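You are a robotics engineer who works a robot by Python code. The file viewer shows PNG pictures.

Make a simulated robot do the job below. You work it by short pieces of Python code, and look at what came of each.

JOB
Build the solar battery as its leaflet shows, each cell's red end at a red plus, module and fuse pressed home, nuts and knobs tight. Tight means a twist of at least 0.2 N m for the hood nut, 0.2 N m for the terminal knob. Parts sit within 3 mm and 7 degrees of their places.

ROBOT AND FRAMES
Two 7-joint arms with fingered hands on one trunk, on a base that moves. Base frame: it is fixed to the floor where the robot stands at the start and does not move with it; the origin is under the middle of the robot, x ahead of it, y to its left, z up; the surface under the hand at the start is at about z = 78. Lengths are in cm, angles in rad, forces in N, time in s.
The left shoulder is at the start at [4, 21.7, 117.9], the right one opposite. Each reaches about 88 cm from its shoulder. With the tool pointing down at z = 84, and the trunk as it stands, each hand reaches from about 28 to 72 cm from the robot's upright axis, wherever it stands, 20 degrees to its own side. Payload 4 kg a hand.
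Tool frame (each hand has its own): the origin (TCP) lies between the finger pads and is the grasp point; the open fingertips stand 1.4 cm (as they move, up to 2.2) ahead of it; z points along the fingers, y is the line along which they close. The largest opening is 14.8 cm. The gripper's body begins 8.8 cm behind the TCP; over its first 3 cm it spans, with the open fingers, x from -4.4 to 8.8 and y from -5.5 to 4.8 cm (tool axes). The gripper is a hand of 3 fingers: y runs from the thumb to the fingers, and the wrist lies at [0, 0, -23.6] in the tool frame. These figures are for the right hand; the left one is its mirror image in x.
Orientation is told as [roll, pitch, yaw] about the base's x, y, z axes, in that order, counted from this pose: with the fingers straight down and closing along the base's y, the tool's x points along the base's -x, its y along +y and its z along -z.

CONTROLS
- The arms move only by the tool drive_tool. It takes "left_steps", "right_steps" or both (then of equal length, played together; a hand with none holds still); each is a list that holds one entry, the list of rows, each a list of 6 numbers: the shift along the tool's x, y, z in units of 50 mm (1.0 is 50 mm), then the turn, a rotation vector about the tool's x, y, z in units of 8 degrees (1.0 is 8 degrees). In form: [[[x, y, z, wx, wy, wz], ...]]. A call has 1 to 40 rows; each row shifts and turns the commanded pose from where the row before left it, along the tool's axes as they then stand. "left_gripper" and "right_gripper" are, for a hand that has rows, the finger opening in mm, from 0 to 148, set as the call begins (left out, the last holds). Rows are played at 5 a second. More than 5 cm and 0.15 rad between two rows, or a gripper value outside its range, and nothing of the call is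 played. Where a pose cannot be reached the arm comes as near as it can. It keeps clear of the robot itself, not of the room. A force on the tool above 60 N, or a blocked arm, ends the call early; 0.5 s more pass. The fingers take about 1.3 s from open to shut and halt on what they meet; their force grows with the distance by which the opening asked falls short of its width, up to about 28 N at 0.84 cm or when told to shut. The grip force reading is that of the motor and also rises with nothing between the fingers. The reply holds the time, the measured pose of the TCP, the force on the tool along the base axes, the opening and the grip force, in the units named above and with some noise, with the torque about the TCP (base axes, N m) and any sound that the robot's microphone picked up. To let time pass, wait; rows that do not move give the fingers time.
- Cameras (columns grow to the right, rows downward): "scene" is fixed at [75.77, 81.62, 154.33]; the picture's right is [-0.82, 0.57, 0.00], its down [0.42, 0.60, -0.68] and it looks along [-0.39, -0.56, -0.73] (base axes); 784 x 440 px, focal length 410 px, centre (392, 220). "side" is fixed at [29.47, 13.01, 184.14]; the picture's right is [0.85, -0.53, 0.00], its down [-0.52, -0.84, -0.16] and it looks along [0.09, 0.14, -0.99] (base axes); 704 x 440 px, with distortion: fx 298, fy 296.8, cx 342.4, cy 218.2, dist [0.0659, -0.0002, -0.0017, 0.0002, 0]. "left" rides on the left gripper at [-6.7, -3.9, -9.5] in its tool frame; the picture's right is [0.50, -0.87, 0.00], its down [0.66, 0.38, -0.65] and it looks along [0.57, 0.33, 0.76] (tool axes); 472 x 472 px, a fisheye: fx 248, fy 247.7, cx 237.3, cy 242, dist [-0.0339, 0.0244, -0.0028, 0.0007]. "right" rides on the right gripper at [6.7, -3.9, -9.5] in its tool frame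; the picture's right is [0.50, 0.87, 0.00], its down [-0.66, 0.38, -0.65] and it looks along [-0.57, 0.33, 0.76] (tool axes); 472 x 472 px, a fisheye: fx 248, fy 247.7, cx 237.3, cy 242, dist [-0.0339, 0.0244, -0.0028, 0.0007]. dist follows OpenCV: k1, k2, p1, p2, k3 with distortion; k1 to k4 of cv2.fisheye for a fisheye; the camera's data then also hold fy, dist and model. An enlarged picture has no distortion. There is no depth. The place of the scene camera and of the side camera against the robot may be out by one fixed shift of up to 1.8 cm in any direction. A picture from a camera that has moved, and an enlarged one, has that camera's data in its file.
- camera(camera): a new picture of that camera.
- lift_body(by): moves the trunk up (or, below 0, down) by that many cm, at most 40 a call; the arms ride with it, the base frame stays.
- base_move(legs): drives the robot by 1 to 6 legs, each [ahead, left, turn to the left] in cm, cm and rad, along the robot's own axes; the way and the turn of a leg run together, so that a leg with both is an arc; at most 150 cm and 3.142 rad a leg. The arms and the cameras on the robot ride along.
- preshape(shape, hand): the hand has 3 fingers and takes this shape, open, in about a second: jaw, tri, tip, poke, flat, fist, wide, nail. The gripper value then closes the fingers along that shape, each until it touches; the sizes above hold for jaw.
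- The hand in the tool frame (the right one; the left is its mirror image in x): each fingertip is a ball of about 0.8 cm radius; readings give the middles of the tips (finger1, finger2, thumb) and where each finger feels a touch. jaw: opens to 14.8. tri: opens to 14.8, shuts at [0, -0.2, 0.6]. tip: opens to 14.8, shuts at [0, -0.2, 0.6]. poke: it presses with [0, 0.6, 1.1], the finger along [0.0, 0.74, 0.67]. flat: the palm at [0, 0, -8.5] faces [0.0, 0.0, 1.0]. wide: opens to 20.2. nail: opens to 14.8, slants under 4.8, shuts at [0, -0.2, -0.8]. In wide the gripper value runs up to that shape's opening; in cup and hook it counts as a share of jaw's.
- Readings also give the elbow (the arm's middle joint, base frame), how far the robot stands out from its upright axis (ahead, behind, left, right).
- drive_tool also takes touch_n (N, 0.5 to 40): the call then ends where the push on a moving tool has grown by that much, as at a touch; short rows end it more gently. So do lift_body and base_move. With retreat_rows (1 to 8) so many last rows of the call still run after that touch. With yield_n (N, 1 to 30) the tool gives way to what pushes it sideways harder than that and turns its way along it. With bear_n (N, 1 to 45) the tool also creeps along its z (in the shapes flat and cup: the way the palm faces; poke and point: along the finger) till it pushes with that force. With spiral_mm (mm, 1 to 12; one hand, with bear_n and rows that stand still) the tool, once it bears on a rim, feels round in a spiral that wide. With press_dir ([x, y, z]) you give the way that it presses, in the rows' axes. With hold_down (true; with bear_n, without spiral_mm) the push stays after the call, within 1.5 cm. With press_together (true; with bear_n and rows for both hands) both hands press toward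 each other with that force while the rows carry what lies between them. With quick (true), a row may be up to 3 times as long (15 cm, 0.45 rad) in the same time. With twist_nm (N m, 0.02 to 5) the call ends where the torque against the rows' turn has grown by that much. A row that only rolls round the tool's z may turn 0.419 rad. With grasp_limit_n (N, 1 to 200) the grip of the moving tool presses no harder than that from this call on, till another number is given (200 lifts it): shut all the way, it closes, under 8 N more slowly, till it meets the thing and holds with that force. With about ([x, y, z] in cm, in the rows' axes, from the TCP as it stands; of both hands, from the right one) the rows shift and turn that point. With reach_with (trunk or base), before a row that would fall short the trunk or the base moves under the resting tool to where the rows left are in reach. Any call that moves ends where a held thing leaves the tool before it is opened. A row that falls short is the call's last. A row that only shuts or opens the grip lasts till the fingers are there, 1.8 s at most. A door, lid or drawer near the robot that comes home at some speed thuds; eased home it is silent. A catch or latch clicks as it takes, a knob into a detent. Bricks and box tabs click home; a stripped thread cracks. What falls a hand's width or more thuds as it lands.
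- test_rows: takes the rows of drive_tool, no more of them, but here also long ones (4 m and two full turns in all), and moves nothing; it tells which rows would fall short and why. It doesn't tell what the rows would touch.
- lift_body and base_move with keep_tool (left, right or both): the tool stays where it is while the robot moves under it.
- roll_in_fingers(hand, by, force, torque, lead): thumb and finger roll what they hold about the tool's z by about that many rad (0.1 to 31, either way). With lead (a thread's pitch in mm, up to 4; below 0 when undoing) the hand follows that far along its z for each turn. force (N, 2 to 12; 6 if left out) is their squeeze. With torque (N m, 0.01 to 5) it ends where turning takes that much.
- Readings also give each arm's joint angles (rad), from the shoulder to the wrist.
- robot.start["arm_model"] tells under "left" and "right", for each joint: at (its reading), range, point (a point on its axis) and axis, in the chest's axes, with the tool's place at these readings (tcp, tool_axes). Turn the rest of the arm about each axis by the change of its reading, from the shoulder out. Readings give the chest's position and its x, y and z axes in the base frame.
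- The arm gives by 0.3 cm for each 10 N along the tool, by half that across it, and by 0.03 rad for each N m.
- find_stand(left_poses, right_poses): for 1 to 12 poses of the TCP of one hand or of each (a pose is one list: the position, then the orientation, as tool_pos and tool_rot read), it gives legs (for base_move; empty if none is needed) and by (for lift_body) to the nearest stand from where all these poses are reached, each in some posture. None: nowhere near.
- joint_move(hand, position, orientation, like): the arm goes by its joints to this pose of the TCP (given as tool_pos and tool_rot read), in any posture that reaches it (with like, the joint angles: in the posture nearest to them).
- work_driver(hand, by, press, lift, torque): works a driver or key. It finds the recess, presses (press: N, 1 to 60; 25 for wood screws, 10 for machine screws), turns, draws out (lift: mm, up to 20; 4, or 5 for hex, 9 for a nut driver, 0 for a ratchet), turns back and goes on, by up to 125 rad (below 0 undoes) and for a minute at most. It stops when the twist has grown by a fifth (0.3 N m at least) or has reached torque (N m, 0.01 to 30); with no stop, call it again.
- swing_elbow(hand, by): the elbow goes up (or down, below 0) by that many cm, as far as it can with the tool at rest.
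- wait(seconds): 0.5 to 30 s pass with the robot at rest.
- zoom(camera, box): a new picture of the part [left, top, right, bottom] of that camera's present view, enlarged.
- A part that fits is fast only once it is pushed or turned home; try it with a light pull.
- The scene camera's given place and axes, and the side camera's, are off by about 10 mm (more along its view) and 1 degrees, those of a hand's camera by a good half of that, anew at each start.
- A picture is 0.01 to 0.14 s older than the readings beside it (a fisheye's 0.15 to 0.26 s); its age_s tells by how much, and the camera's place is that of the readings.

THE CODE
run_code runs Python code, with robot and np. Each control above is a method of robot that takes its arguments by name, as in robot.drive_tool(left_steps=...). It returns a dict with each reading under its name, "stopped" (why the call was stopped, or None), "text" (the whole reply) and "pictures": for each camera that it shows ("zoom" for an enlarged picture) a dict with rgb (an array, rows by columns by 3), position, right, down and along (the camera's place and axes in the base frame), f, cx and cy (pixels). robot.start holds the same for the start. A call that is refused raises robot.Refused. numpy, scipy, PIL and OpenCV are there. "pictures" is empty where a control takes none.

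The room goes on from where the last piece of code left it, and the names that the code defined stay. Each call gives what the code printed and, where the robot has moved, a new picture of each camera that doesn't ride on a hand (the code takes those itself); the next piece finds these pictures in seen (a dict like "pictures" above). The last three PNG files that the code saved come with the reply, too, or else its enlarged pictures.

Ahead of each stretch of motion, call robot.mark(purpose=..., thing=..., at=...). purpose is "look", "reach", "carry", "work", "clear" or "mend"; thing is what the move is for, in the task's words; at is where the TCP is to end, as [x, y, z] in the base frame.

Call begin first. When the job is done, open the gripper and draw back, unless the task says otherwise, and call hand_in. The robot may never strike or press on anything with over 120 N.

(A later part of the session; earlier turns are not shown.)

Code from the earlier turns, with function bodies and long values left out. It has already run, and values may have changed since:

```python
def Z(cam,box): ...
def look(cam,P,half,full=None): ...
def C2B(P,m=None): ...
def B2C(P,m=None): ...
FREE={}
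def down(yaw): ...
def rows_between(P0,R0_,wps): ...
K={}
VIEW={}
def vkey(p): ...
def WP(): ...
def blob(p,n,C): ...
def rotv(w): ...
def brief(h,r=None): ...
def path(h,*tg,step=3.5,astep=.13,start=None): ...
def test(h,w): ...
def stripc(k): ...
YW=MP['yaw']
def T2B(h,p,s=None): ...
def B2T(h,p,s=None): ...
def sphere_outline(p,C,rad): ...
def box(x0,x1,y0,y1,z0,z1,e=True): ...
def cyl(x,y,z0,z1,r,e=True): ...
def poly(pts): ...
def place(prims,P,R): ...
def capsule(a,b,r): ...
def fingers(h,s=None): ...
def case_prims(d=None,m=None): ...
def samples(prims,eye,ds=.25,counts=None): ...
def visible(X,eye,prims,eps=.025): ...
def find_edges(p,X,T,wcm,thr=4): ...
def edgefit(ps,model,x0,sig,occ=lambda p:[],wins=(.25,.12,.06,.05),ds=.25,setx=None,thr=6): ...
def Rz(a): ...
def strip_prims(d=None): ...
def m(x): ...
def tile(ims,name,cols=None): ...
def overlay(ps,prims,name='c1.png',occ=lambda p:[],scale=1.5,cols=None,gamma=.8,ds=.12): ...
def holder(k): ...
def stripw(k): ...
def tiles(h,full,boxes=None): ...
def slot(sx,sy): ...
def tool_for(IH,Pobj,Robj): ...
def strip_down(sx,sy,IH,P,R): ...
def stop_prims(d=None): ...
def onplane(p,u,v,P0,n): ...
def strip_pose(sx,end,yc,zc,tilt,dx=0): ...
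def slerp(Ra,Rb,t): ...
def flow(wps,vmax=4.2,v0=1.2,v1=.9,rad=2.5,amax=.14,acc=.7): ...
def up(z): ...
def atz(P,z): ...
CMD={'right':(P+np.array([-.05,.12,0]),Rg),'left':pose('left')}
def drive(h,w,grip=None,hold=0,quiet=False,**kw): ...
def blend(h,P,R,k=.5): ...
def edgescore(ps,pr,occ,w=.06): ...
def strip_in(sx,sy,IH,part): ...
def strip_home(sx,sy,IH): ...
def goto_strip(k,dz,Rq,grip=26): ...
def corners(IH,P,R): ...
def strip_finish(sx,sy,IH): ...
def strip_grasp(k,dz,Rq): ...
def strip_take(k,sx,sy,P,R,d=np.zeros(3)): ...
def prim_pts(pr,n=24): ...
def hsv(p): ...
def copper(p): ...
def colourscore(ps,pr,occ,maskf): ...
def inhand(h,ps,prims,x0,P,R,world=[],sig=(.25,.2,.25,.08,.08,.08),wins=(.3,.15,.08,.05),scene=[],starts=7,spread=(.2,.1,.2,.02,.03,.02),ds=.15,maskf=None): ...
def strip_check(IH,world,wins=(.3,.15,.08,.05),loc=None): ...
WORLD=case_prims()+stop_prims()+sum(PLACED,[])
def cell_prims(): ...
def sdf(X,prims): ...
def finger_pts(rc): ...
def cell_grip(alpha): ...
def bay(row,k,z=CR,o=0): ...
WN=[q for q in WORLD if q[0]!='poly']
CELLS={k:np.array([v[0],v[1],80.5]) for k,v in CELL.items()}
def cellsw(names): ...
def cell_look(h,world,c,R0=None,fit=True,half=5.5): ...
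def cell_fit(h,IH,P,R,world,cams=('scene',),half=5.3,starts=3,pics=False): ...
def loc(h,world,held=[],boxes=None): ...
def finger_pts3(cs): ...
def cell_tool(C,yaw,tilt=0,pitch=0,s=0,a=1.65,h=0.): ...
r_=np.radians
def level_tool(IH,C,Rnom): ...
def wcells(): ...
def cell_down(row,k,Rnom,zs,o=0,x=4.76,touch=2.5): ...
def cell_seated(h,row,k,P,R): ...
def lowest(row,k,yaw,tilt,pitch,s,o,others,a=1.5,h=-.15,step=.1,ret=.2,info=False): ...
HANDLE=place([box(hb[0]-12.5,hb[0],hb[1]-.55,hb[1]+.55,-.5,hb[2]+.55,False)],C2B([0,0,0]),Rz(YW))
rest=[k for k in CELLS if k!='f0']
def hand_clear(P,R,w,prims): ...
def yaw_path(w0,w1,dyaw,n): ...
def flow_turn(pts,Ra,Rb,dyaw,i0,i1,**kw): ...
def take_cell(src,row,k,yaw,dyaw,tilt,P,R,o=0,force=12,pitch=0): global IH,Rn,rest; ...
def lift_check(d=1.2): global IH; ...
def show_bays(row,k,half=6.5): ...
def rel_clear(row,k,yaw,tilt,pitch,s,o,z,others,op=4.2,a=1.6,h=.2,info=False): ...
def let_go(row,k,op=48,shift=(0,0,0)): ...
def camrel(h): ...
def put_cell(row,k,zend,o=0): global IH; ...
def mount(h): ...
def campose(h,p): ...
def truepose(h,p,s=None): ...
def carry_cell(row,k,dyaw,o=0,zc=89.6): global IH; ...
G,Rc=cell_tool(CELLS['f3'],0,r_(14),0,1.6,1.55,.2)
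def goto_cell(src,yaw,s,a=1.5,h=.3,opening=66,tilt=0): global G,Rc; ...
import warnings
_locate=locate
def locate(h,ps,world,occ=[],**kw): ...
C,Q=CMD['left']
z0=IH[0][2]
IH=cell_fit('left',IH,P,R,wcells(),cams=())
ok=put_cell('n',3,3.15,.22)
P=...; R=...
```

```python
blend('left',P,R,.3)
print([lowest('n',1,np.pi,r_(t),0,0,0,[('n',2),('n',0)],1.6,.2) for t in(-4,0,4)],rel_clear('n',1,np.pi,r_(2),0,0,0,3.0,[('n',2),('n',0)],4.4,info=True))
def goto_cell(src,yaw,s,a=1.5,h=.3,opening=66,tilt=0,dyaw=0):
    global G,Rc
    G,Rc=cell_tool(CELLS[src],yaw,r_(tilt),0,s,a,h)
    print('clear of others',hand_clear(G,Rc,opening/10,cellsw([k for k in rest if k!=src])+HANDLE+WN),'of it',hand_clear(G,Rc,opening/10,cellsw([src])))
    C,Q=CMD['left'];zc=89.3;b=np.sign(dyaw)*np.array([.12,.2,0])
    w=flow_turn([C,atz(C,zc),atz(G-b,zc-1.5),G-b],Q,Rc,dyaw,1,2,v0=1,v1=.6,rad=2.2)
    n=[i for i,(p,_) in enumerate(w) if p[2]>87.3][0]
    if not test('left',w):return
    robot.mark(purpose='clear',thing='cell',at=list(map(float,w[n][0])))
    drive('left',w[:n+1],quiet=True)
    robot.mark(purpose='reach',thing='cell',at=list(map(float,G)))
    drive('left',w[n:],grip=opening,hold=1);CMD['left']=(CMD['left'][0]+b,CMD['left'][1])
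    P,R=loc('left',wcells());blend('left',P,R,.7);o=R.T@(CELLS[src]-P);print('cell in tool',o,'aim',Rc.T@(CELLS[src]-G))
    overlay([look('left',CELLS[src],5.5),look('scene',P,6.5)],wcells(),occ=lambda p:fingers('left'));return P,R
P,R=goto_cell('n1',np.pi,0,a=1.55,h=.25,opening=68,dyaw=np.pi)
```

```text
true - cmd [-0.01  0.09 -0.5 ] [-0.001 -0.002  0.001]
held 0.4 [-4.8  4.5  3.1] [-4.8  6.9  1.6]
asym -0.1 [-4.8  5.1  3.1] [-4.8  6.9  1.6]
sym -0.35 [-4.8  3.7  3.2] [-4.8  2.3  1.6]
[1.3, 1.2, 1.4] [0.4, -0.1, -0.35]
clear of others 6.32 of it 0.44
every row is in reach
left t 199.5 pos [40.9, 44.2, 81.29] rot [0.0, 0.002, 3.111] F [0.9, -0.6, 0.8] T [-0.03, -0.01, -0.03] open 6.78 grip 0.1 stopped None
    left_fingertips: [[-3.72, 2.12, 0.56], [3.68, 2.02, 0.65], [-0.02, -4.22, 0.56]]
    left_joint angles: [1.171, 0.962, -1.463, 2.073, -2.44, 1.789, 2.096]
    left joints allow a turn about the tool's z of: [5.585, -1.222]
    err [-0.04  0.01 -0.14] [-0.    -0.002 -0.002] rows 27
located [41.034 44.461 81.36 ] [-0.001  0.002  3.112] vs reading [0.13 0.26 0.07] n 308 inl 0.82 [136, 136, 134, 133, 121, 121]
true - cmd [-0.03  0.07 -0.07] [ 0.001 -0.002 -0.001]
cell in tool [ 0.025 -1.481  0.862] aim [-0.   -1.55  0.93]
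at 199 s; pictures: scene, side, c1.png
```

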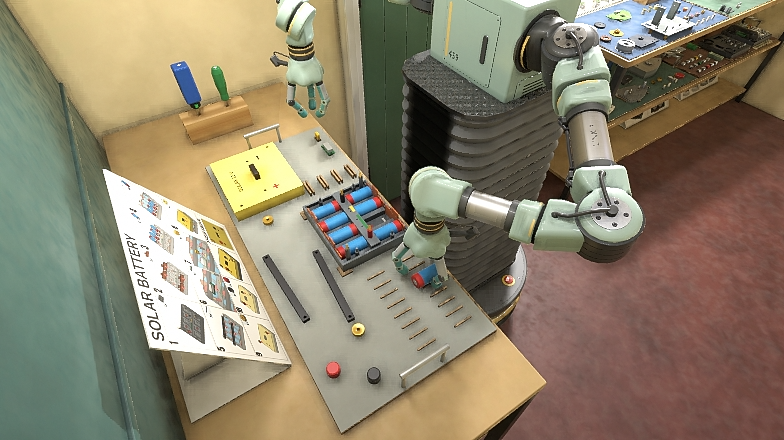

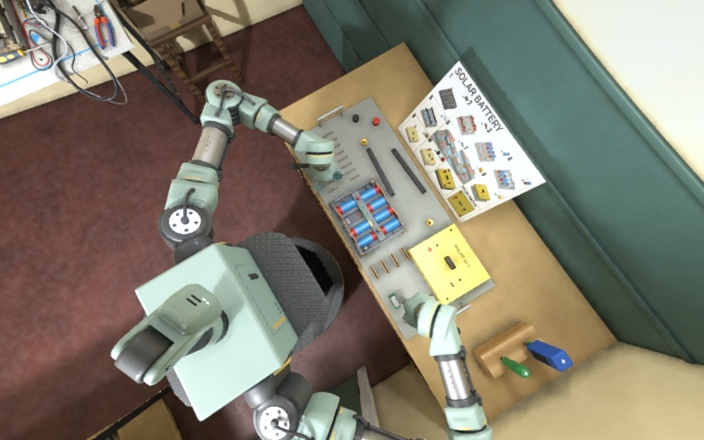

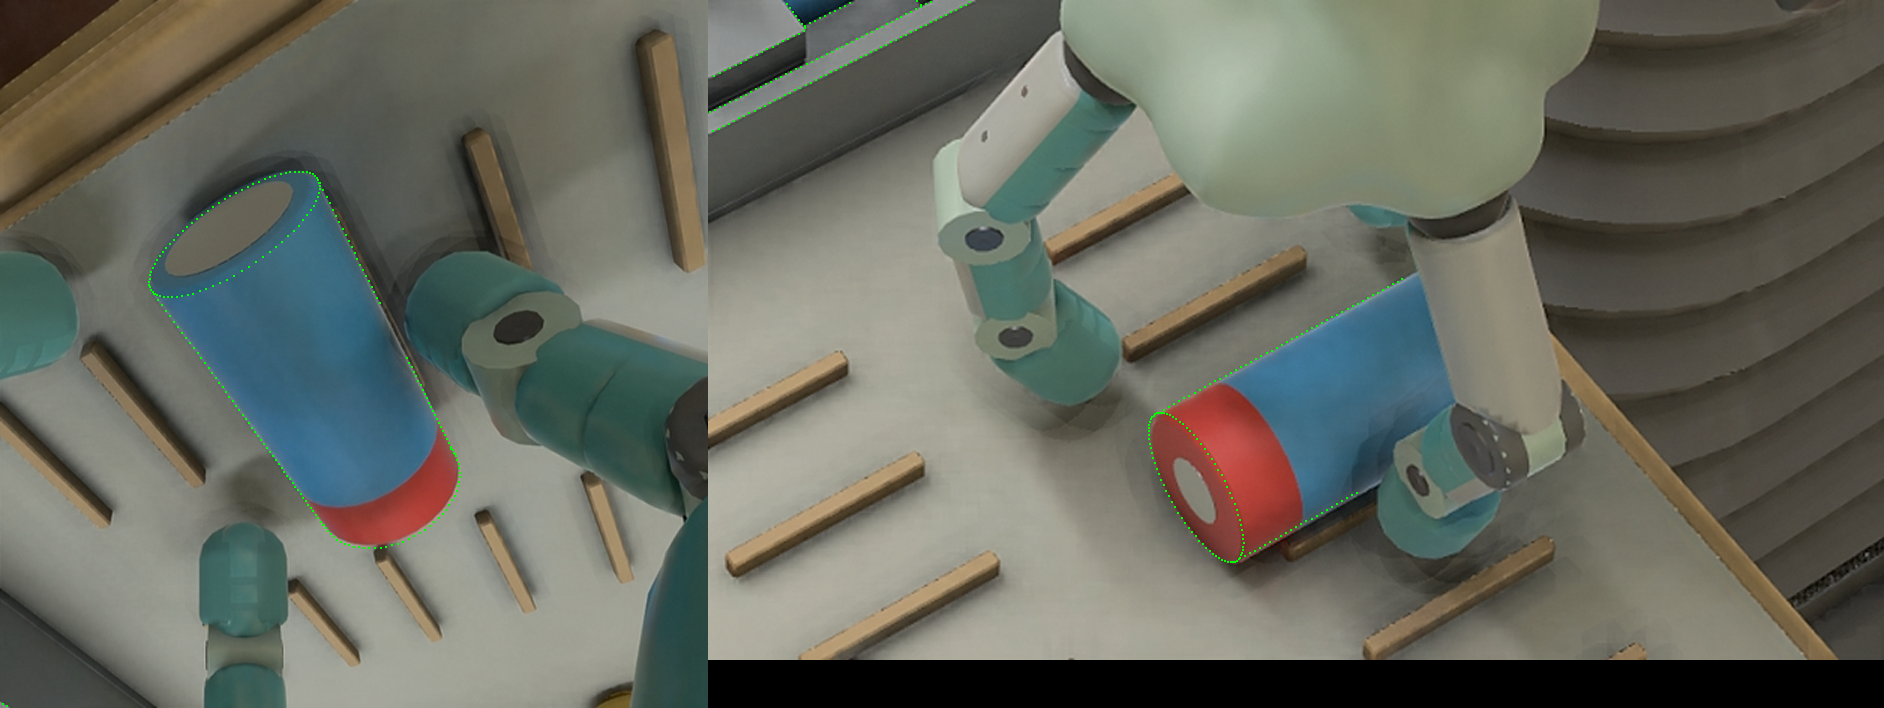

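```python
ok=take_cell('n1','n',1,np.pi,0,1,P,R,force=16)
if ok:
    robot.mark(purpose='carry',thing='cell',at=list(map(float,bay('n',1,3.9))))
    if lift_check():carry_cell('n',1,0,o=0)
```

```text
left t 202.5 pos [40.88, 44.18, 81.3] rot [0.002, 0.002, 3.111] F [-1.2, 0.4, 0.2] T [-0.02, 0.0, 0.01] open 3.11 grip 16.1 stopped None
    left_mean force: [-0.05, 0.17, -0.07]
    left_fingertips: [[-0.44, 0.43, 0.49], [0.62, 0.41, 0.49], [0.06, -3.72, 0.61]]
    left_touch: [-, -, [0.03, -3.3, 0.6]]
    left_joint angles: [1.171, 0.962, -1.463, 2.073, -2.44, 1.789, 2.096]
    left joints allow a turn about the tool's z of: [5.585, -1.222]
located [41.122 44.431 81.44 ] [-0.001  0.002  3.11 ] vs reading [0.24 0.25 0.14] n 54 inl 1.0 [27, 26, 25, 20, 19, 19]
in hand [ 0.004 -1.669  0.885] deg [-0.   -1.41 -0.11] n 257 scores [1.75, 1.75, 1.75, 1.75, 1.58, 1.19] sd [0.006 0.005 0.011] [0.06 0.21 0.1 ]
cell in case [-5.74 22.17  1.2 ] yaw -0.1 pitch -1.3
left t 203.8 pos [41.06, 44.12, 82.62] rot [0.002, 0.002, 3.111] F [-0.3, -0.3, -1.9] T [-0.03, 0.0, 0.0] open 3.05 grip 16.0 stopped None
    left_mean force: [-0.11, -0.28, -1.16]
    left_fingertips: [[-0.44, 0.41, 0.48], [0.62, 0.41, 0.49], [0.06, -3.72, 0.61]]
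    left_touch: [-, -, [0.02, -3.25, 0.64]]
    left_joint angles: [1.194, 0.967, -1.456, 2.087, -2.426, 1.815, 2.089]
    left joints allow a turn about the tool's z of: [5.411, -1.222]
    err [-0.   -0.27 -0.01] [-0.002 -0.002 -0.002] rows 5
located [41.014 44.441 82.569] [0.001 0.002 3.112] vs reading [-0.05  0.32 -0.05] n 85 inl 0.92 [40, 37, 36, 33, 33, 31]
in hand [ 0.046 -1.63   0.847] deg [ 0.    0.64 -0.79] n 230 scores [1.68, 1.67, 1.67, 1.67, 1.67, 1.67] sd [0.008 0.005 0.013] [0.06 0.21 0.1 ]
cell in case [-5.81 22.13  2.36] yaw 0.8 pitch -0.6
slip -0.04
every row is in reach
left t 206.6 pos [41.4, 24.23, 86.95] rot [0.014, 0.012, 3.096] F [0.0, 0.0, -1.4] T [-0.01, -0.03, -0.03] open 3.05 grip 16.0 stopped None
    left_mean force: [0.22, -0.18, -1.41]
    left_fingertips: [[-0.44, 0.41, 0.48], [0.62, 0.41, 0.49], [0.06, -3.72, 0.61]]
    left_touch: [-, -, [0.1, -3.32, 0.68]]
    left_joint angles: [1.293, 0.442, -1.457, 2.018, -2.498, 2.032, 2.396]
    left joints allow a turn about the tool's z of: [5.76, -0.873]
    err [-0.1  -0.38  0.12] [ 0.003  0.002 -0.002] rows 13
located [41.613 24.567 87.2  ] [0.012 0.016 3.097] vs reading [0.21 0.34 0.25] n 1941 inl 0.63 [726, 507, 482, 480, 451, 446]
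in hand [ 0.098 -1.632  0.926] deg [ 0.    0.4  -0.12] n 257 scores [1.46, 1.46, 1.46, 1.46, 1.45, 1.45] sd [0.007 0.005 0.011] [0.06 0.2  0.11]
cell in case [-4.58  2.27  6.9 ] yaw 0.1 pitch 0.5
true - cmd [ 0.12 -0.04  0.37] [ 0.005 -0.002 -0.001]
at 207 s; pictures: scene, side, c1.png
```

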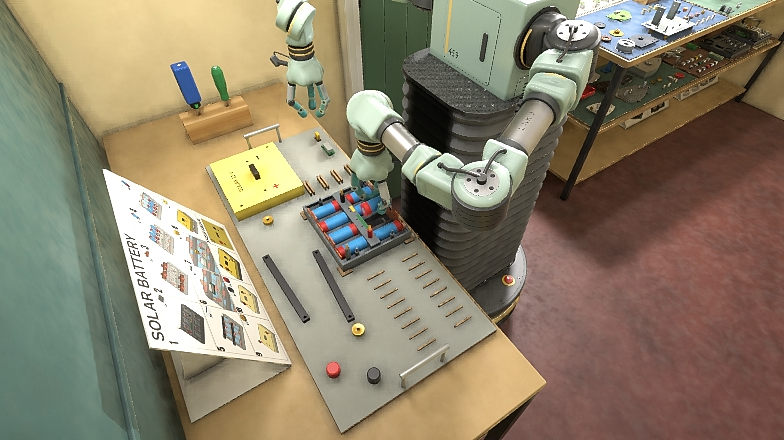

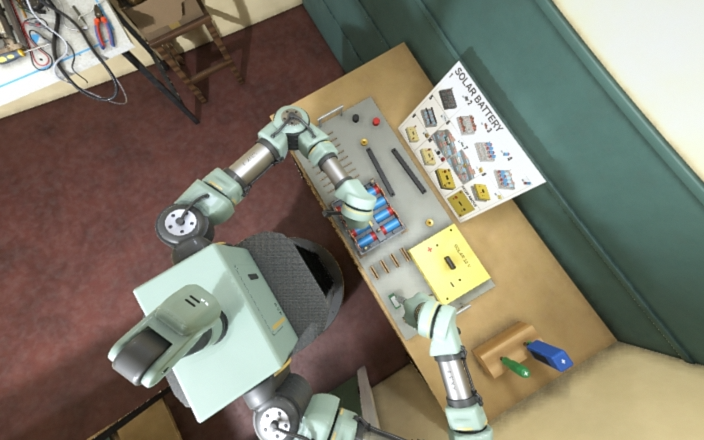

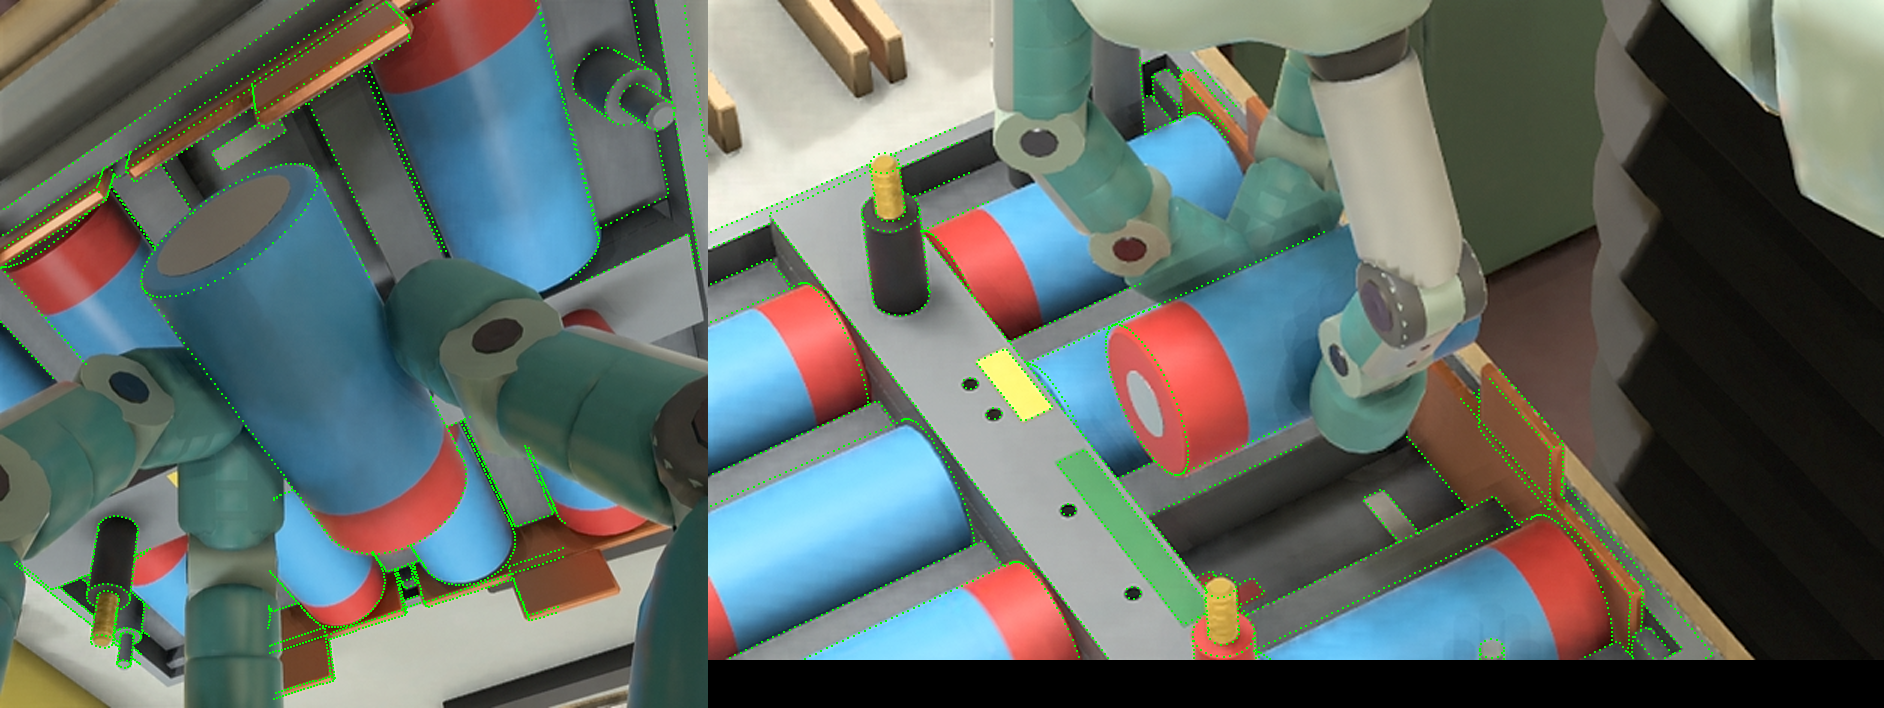

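```python
print([ (q[0],B2C(q[1]).round(2),q[2].round(2)) for q in WORLD[-8:]])
T=C2B([-8.35,4.6,3.8]);j=look('left',T,3.5);a=look('scene',T,3.5);b=look('side',T,3.5)
NL=[q for q in WORLD[-8:] if B2C(q[1])[0]<0 and B2C(q[1])[1]>0];piv=C2B([-8.36,4.6,0])
def m(x):
    Rr=Rz(YW)@rotv([0,x[1],x[2]])@Rz(-YW);return [(q[0],piv+Rz(YW)@[x[0],x[3],x[4]]+Rr@(q[1]-piv),q[2],Rr@q[3],q[4]) for q in NL]
oc=[q for q in wcells() if not any(q is n for n in NL)]+fingers('left')
best=None
for l in(0,.03,.06):
    x,info=edgefit([j,a],m,np.array([0,l,0,0,0.]),(.1,.05,.02,.1,.05),occ=lambda p:oc,wins=(.12,.08,.05));print(x.round(3),info['n'],info['inl'])
    if best is None or info['n']*info['inl']>best[0]:best=(info['n']*info['inl'],x)
overlay([j,a,b],m(best[1]),occ=lambda p:oc,scale=1.25,cols=2)
```

```text
[('box', array([-8.41, -4.61,  1.58]), array([0.15, 4.24, 1.58])), ('box', array([-8.41, -4.61,  3.81]), array([0.15, 1.32, 0.94])), ('box', array([-8.41,  4.61,  1.58]), array([0.15, 4.24, 1.58])), ('box', array([-8.41,  4.61,  3.81]), array([0.15, 1.32, 0.94])), ('box', array([8.41, 4.61, 1.58]), array([0.15, 4.24, 1.58])), ('box', array([8.41, 4.61, 3.81]), array([0.15, 1.32, 0.94])), ('box', array([ 8.41, -4.61,  1.58]), array([0.15, 4.24, 1.58])), ('box', array([ 8.41, -4.61,  3.81]), array([0.15, 1.32, 0.94]))]
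[-0.01  -0.    -0.003  0.011 -0.013] 180 0.74
[ 0.004  0.006 -0.     0.033  0.026] 169 0.74
[-0.027  0.075  0.004 -0.007 -0.017] 107 0.68
at 207 s; pictures: c1.png
```

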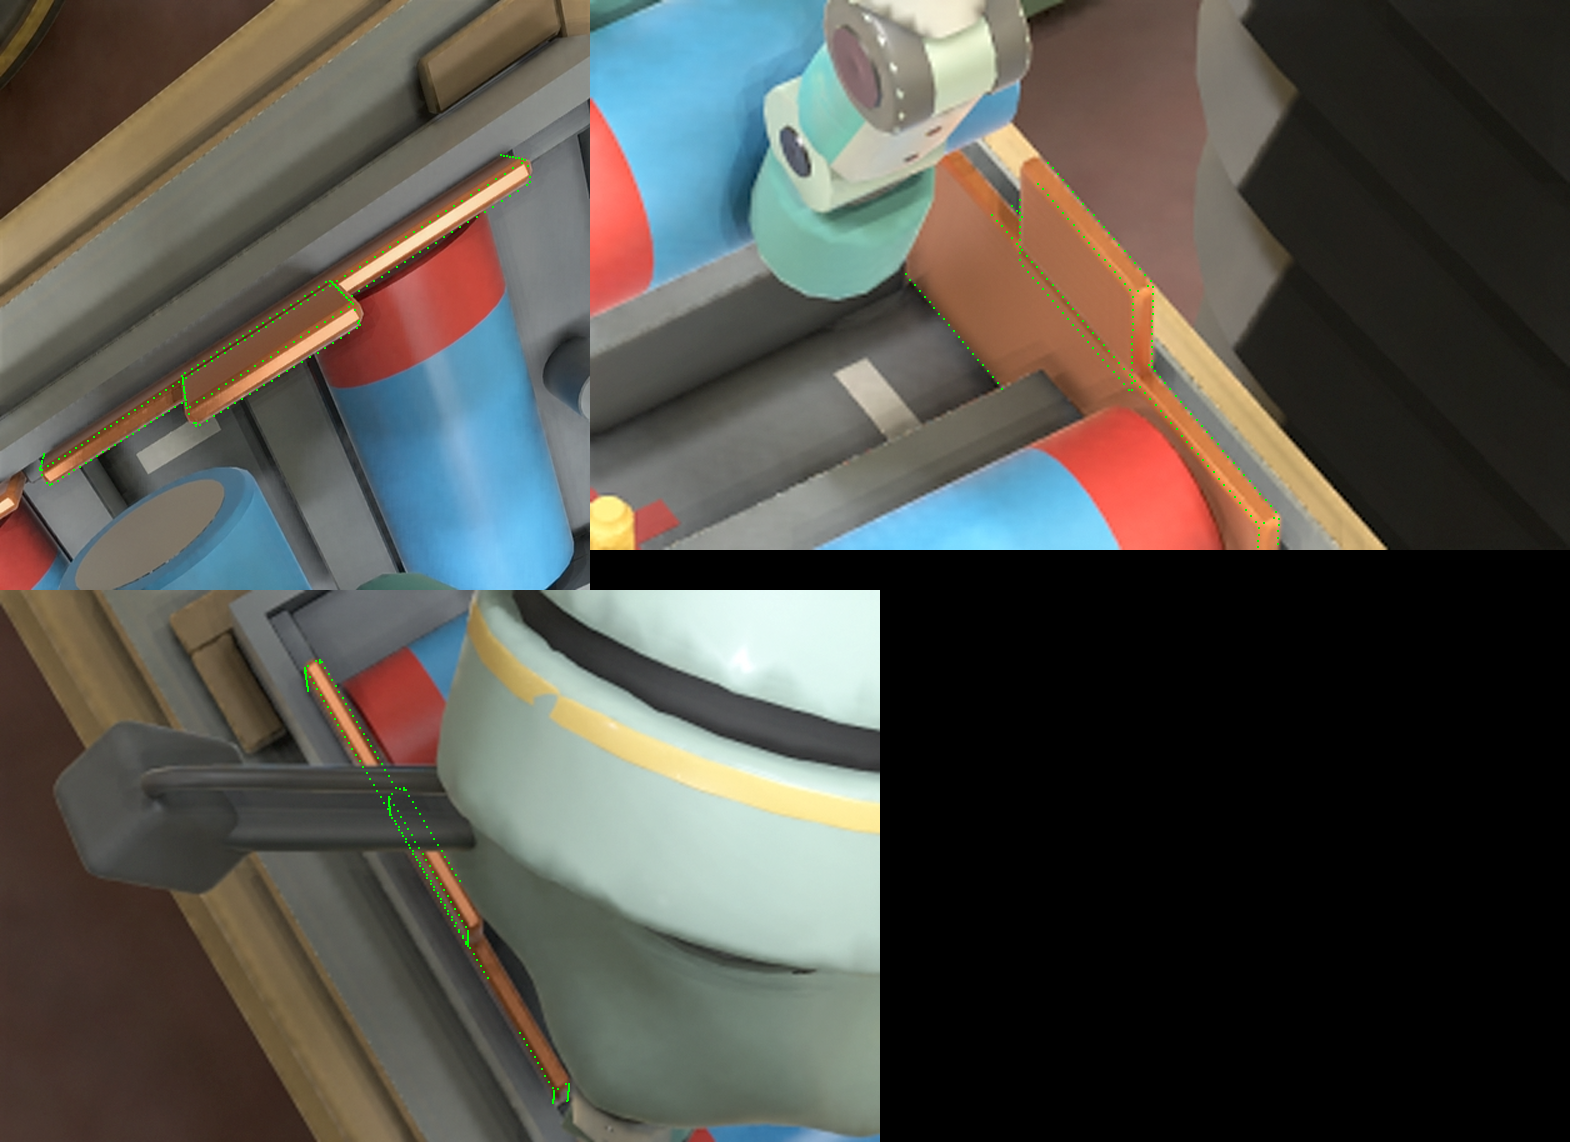

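```python
ok=put_cell('n',1,3.0,0);print(ok)
if ok:P,R=let_go('n',1,44,(0,.15,0))
```

```text
left t 208.7 pos [41.21, 24.46, 83.06] rot [0.022, 0.009, 3.097] F [1.1, -0.1, -1.2] T [-0.06, 0.0, 0.02] open 3.05 grip 15.9 stopped None
    left_fingertips: [[-0.44, 0.41, 0.48], [0.62, 0.41, 0.49], [0.06, -3.72, 0.61]]
    left_touch: [-, -, [0.0, -3.25, 0.55]]
    left_joint angles: [1.215, 0.447, -1.485, 1.986, -2.548, 1.967, 2.396]
    left joints allow a turn about the tool's z of: [5.934, -0.873]
    err [-0.24 -0.15 -0.25] [-0.005 -0.002  0.001] rows 7
located [41.463 24.621 83.147] [0.02  0.011 3.097] vs reading [0.25 0.16 0.09] n 1372 inl 0.66 [545, 461, 308, 303, 297, 265]
in hand [ 0.012 -1.649  0.803] deg [-0.   -0.76  0.05] n 177 scores [1.8, 1.8, 1.8, 1.79, 1.76, 1.72] sd [0.012 0.007 0.014] [0.06 0.24 0.14]
cell in case [-4.83  2.33  2.95] yaw 0.0 pitch -0.5
true - cmd [ 0.02  0.01 -0.17] [-0.003 -0.004  0.002]
off [-0.07  0.03 -0.05]
  tip [-5.32  0.29  3.31]
  tip [-4.26  0.27  3.31]
  tip [-4.75  4.41  3.1 ]
cam in tool [-6.769 -3.743 -9.386] [0.565 0.328 0.757]
True
left t 210.3 pos [41.31, 24.35, 84.7] rot [0.022, 0.009, 3.097] F [0.0, -0.7, 1.3] T [0.02, 0.01, -0.01] open 4.4 grip 0.2 stopped None
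    left_fingertips: [[-2.55, 1.52, 0.63], [2.59, 1.47, 0.51], [0.0, -2.93, 0.56]]
    left_joint angles: [1.244, 0.449, -1.471, 2.0, -2.524, 1.993, 2.393]
    left joints allow a turn about the tool's z of: [5.934, -0.873]
    err [-0.15 -0.42 -0.2 ] [-0.003  0.001  0.   ] rows 6
located [41.482 24.591 84.628] [0.022 0.011 3.096] vs reading [ 0.17  0.24 -0.07] n 1857 inl 0.6 [704, 667, 653, 651, 497, 479]
at 210 s; pictures: scene, side, c1.png
```

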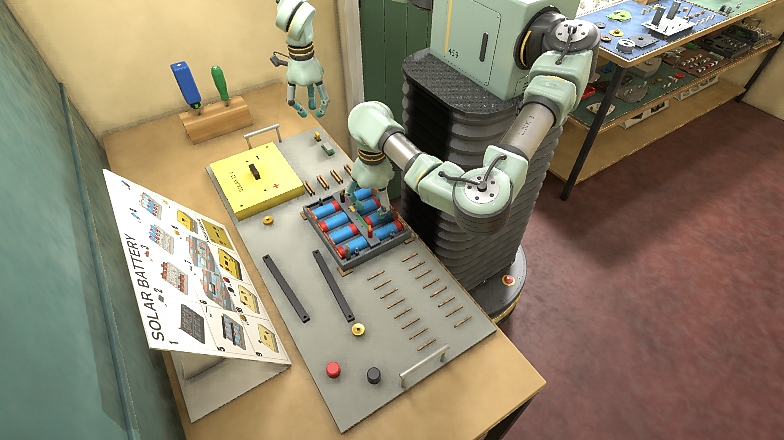

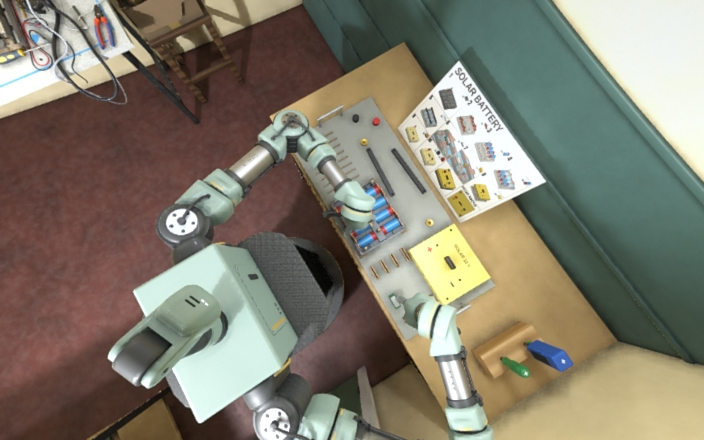

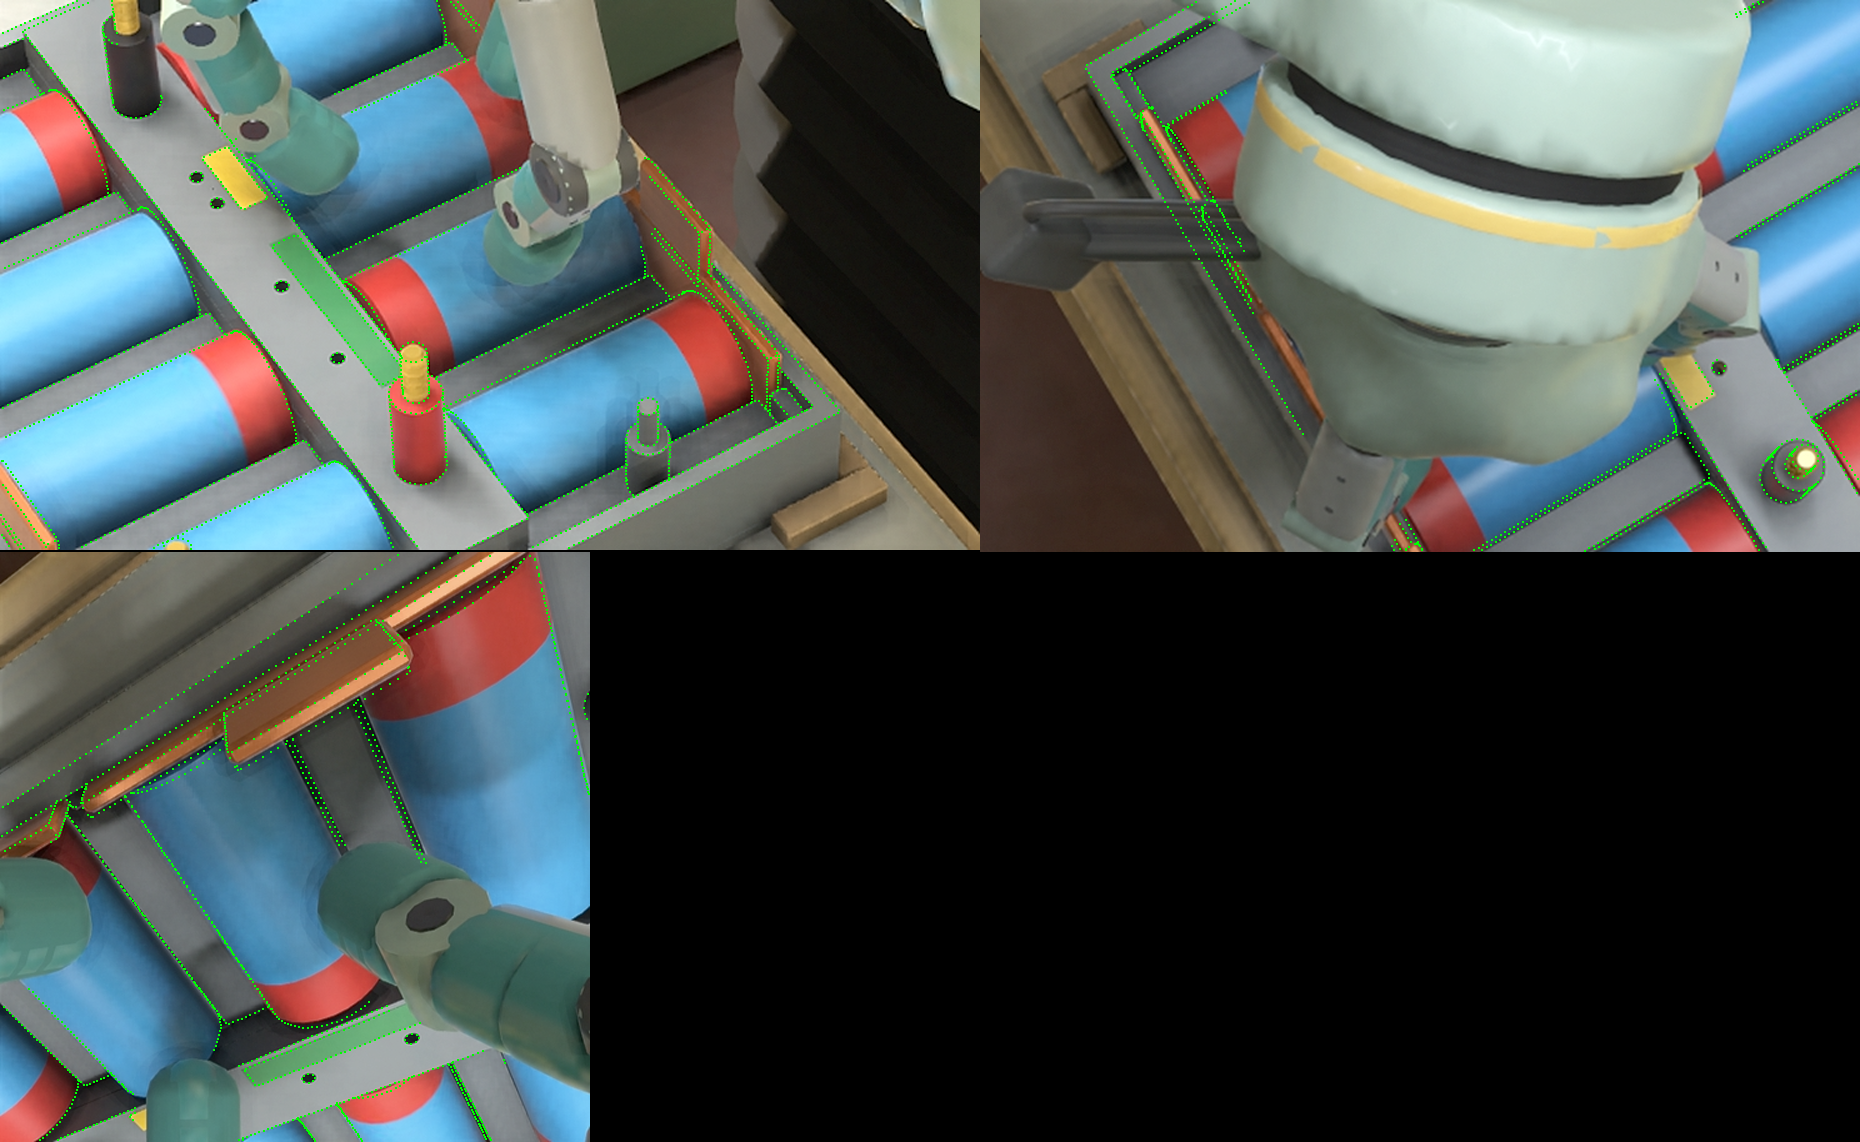

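```python
blend('left',P,R,.3)
print({k:np.round(v,2) for k,v in FREE.items()})
ps=[look('scene',FREE[k],2.2) for k in('b0L','b0R','b1L','b1R')]+[look('side',FREE[k],2.2) for k in('b0L','b0R','b1L','b1R')]
overlay(ps,[],scale=.62,cols=4)
print(list(K.keys()))
```

```text
true - cmd [ 0.02 -0.18 -0.27] [-0.003 -0.001 -0.001]
{'s1ta': array([41.75,  7.24, 83.71]), 's2b': array([45.84,  1.55, 82.06]), 's0a': array([37.63, 10.24, 82.12]), 's2a': array([46.03, 10.03, 82.07]), 's1b': array([41.63,  1.67, 82.08]), 's0ta': array([37.56,  7.34, 83.7 ]), 's0tb': array([37.49,  4.68, 83.68]), 's3b': array([50.04,  1.43, 82.06]), 's1a': array([41.83, 10.13, 82.09]), 's2tb': array([45.92,  4.44, 83.62]), 's3tb': array([50.13,  4.33, 83.67]), 's2ta': array([45.95,  7.12, 83.68]), 's0b': array([37.41,  1.77, 82.06]), 's3ta': array([50.16,  7.02, 83.7 ]), 's1tb': array([41.71,  4.57, 83.65]), 's3a': array([50.24,  9.93, 82.07]), 'b1R': array([68.54, 21.02, 79.91]), 'b0R': array([58.41, 26.14, 79.9 ]), 'b1L': array([67.95, 39.62, 79.91]), 'cFR': array([ 69.25, -15.32,  82.23]), 'nutL': array([60.33, 48.23, 80.23]), 'hBlk': array([ 60.26, -10.67,  82.27]), 'cNL': array([51.64,  6.39, 82.3 ]), 'hFL': array([67.61,  4.56, 82.29]), 'hNR': array([ 53.27, -13.53,  82.23]), 'cNR': array([ 51.02, -14.79,  82.31]), 'knB': array([62.72, 57.75, 81.  ]), 'nutR': array([63.71, 10.42, 80.14]), 'b0L': array([60.22, 44.69, 79.94]), 'knR': array([68.43, 52.62, 81.07]), 'hRed': array([60.64,  2.75, 82.27]), 'plus': array([57.65,  2.81, 82.25]), 'cFL': array([69.85,  5.89, 82.28]), 'yel': array([45.5 , 21.13, 82.52]), 'grn': array([45.63, 26.02, 82.53])}
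[('knobs', 'scene'), ('knobs', 'side'), ('barL', 'scene'), ('barL', 'side'), ('barR', 'scene'), ('barR', 'side'), ('nutR', 'scene'), ('nutR', 'side'), ('hood', 'scene'), ('hood', 'side'), ('mod', 'scene'), ('mod', 'side'), ('mod', 'right'), ('fuse', 'right'), ('hood', 'right'), 'f1_nut', 'f1_b0L', 'f2_nut', 'f2_knB', 'f2_knR', 'f3_knB']
at 210 s; pictures: c1.png
```

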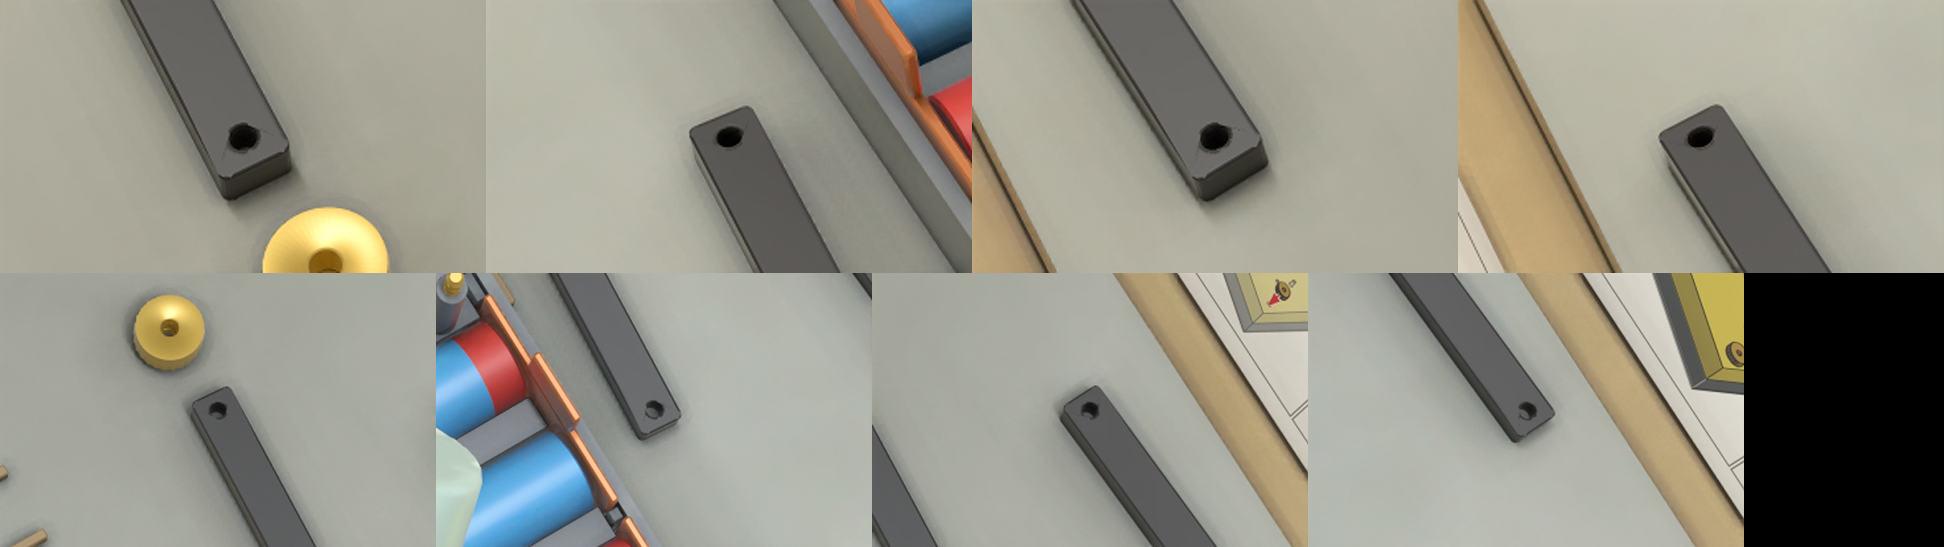

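```python
ps=[Z('side',[400,100,470,165]),Z('side',[420,140,490,205]),Z('side',[455,100,525,165]),Z('side',[455,150,525,215]),Z('scene',[130,185,220,265]),Z('scene',[180,215,270,300])]
overlay(ps,[],scale=.93,cols=3)
```

```text
at 210 s; pictures: none, as the robot has not moved
```

```python
overlay(ps,[],name='c2.png',scale=.85,cols=3);print([p['rgb'].shape for p in ps])
```

```text
[(442, 704, 3), (442, 704, 3), (442, 704, 3), (442, 704, 3), (440, 784, 3), (440, 784, 3)]
at 210 s; pictures: c2.png
```

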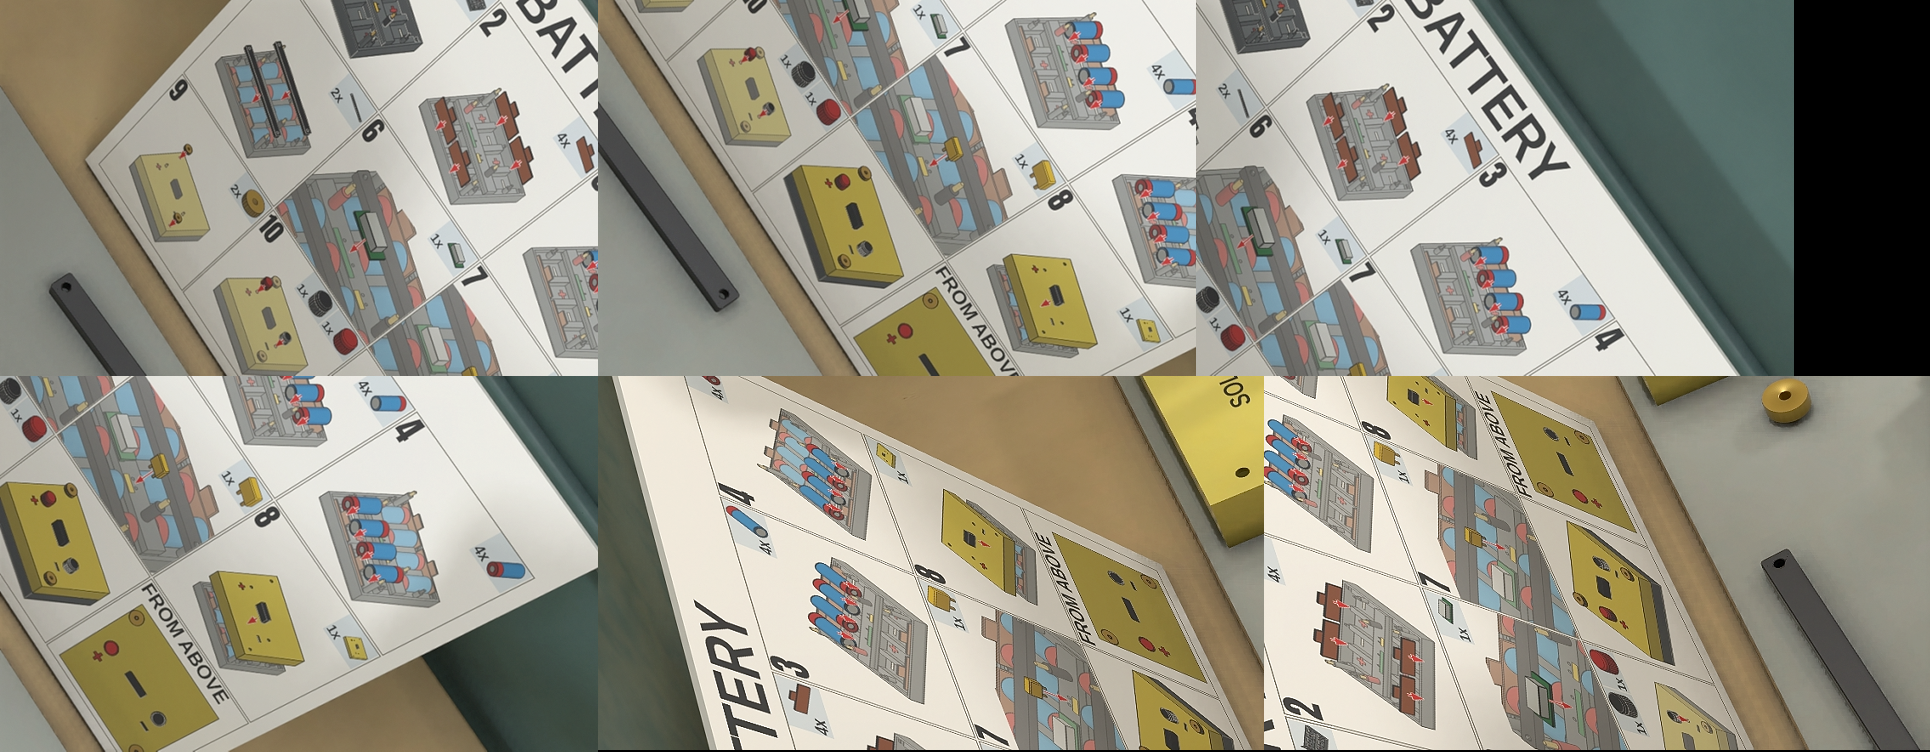

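```python
def circ(x,y,z,r,n=16):return poly([(x+r*np.cos(t),y+r*np.sin(t),z) for t in np.arange(n)*2*np.pi/n])
BD=dict(w=.78,l=10.1,h=1.0,r=.3,hy=9.304)
def bar_prims(d=None):
    d=d or BD
    return [box(-d['w'],d['w'],-d['l'],d['l'],-d['h'],0),circ(0,d['hy'],.005,d['r']),circ(0,-d['hy'],.005,d['r'])]
BARS={}
for b in('b0','b1'):
    L,Rr=FREE[b+'L'],FREE[b+'R'];c=(L+Rr)/2;yw=np.arctan2(*(L-Rr)[[1,0]])-np.pi/2
    ps=[look(cam,p,2.6) for cam in('scene','side') for p in(L,Rr,c)]
    def m(x):return place(bar_prims(dict(w=x[4],l=x[5],h=x[6],r=x[7],hy=x[8])),x[:3],Rz(x[3]))
    x,info=edgefit(ps,m,np.r_[c,yw,.78,10.1,1.0,.3,9.304],(.1,.1,.1,.01,.1,.15,.15,.05,.03),occ=lambda p:wcells(),wins=(.15,.1,.06,.05),ds=.1)
    print(b,x.round(3),info['n'],info['inl'],info['sd'].round(3));BARS[b]=(x[:3],Rz(x[3]))
    if b=='b0':overlay([ps[0],ps[1],ps[3],ps[4],K['f1_b0L']],m(x),name='c1.png',scale=.85,cols=3)
```

```text
b0 [59.319 35.428 79.99  -0.097  0.781  9.963  1.18   0.299  9.303] 1403 0.82 [0.002 0.006 0.008 0.    0.002 0.007 0.015 0.009 0.013]
b1 [68.266 30.326 79.928  0.032  0.789  9.988  1.038  0.303  9.295] 1507 0.96 [0.002 0.005 0.006 0.    0.001 0.005 0.01  0.007 0.01 ]
at 210 s; pictures: c1.png
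```

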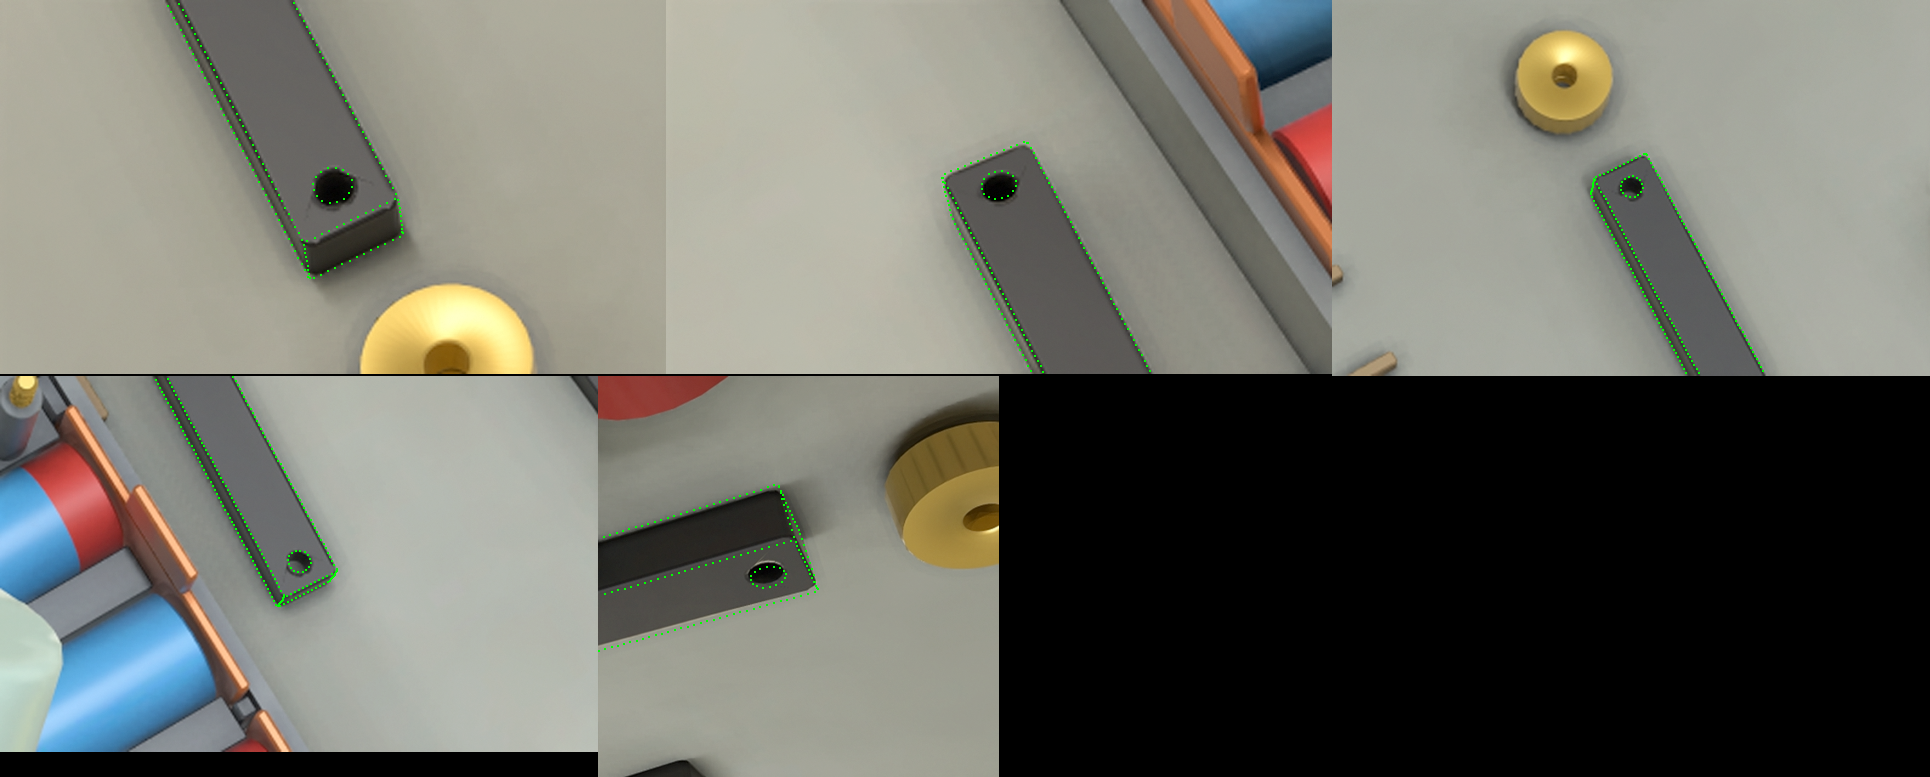

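```python
BD=dict(w=.79,l=9.99,h=1.02,r=.3,hy=9.304)
BARS['b0']=(np.array([59.33,35.43,79.92]),BARS['b0'][1]);BARS['b1']=(np.array([68.27,30.33,79.92]),BARS['b1'][1])
def bar_tool(B,s=0,a=1.0,dz=0.4,yaw=np.pi/2):
    R=B[1]@down(yaw);return B[0]+B[1]@[0,s,0]+up(-BD['h']+dz)-R@[0,-a,0],R
for s in(0,1,2,3,4):
    G,Rc=bar_tool(BARS['b0'],s,dz=1.5);print(s,hand_clear(G,Rc,3.8,WORLD),hand_clear(G,Rc,1.0,WORLD))
C,Q=CMD['left']
for b in BARS:
    G,Rc=bar_tool(BARS[b],0,dz=0)
    w=flow([(C,Q),(atz(C,89.5),Q),(atz(G,88),Rc),(G,Rc)]);print(b,G);print(robot.test_rows(left_steps=[rows_between(*w[0],w[1:])])['text'][:700])
```

```text
0 -0.65 -0.1
1 -0.58 -0.03
2 -0.53 0.17
3 -0.04 0.82
4 0.8 1.59
b0 [58.335 35.527 78.9  ]
every row is in reach
left fingertips at the last pose, as now bent (base frame): [[56.9, 38.1, 78.1], [56.4, 32.9, 78.2], [61.1, 35.0, 78.1]]
b1 [67.271 30.298 78.9  ]
left hand would fall short: row 14, 15 (row 14: the arm is stretched; short by 0.7 cm and 0.0 rad; the last pose is in reach with the trunk moved by -5.0 cm; with reach_with the robot looks for a place from which the rows are in reach)
left fingertips at the last pose, as now bent (base frame): [[65.5, 32.6, 78.2], [65.6, 27.4, 78.2], [70.0, 30.2, 78.2]]
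at 210 s; pictures: scene, side
```

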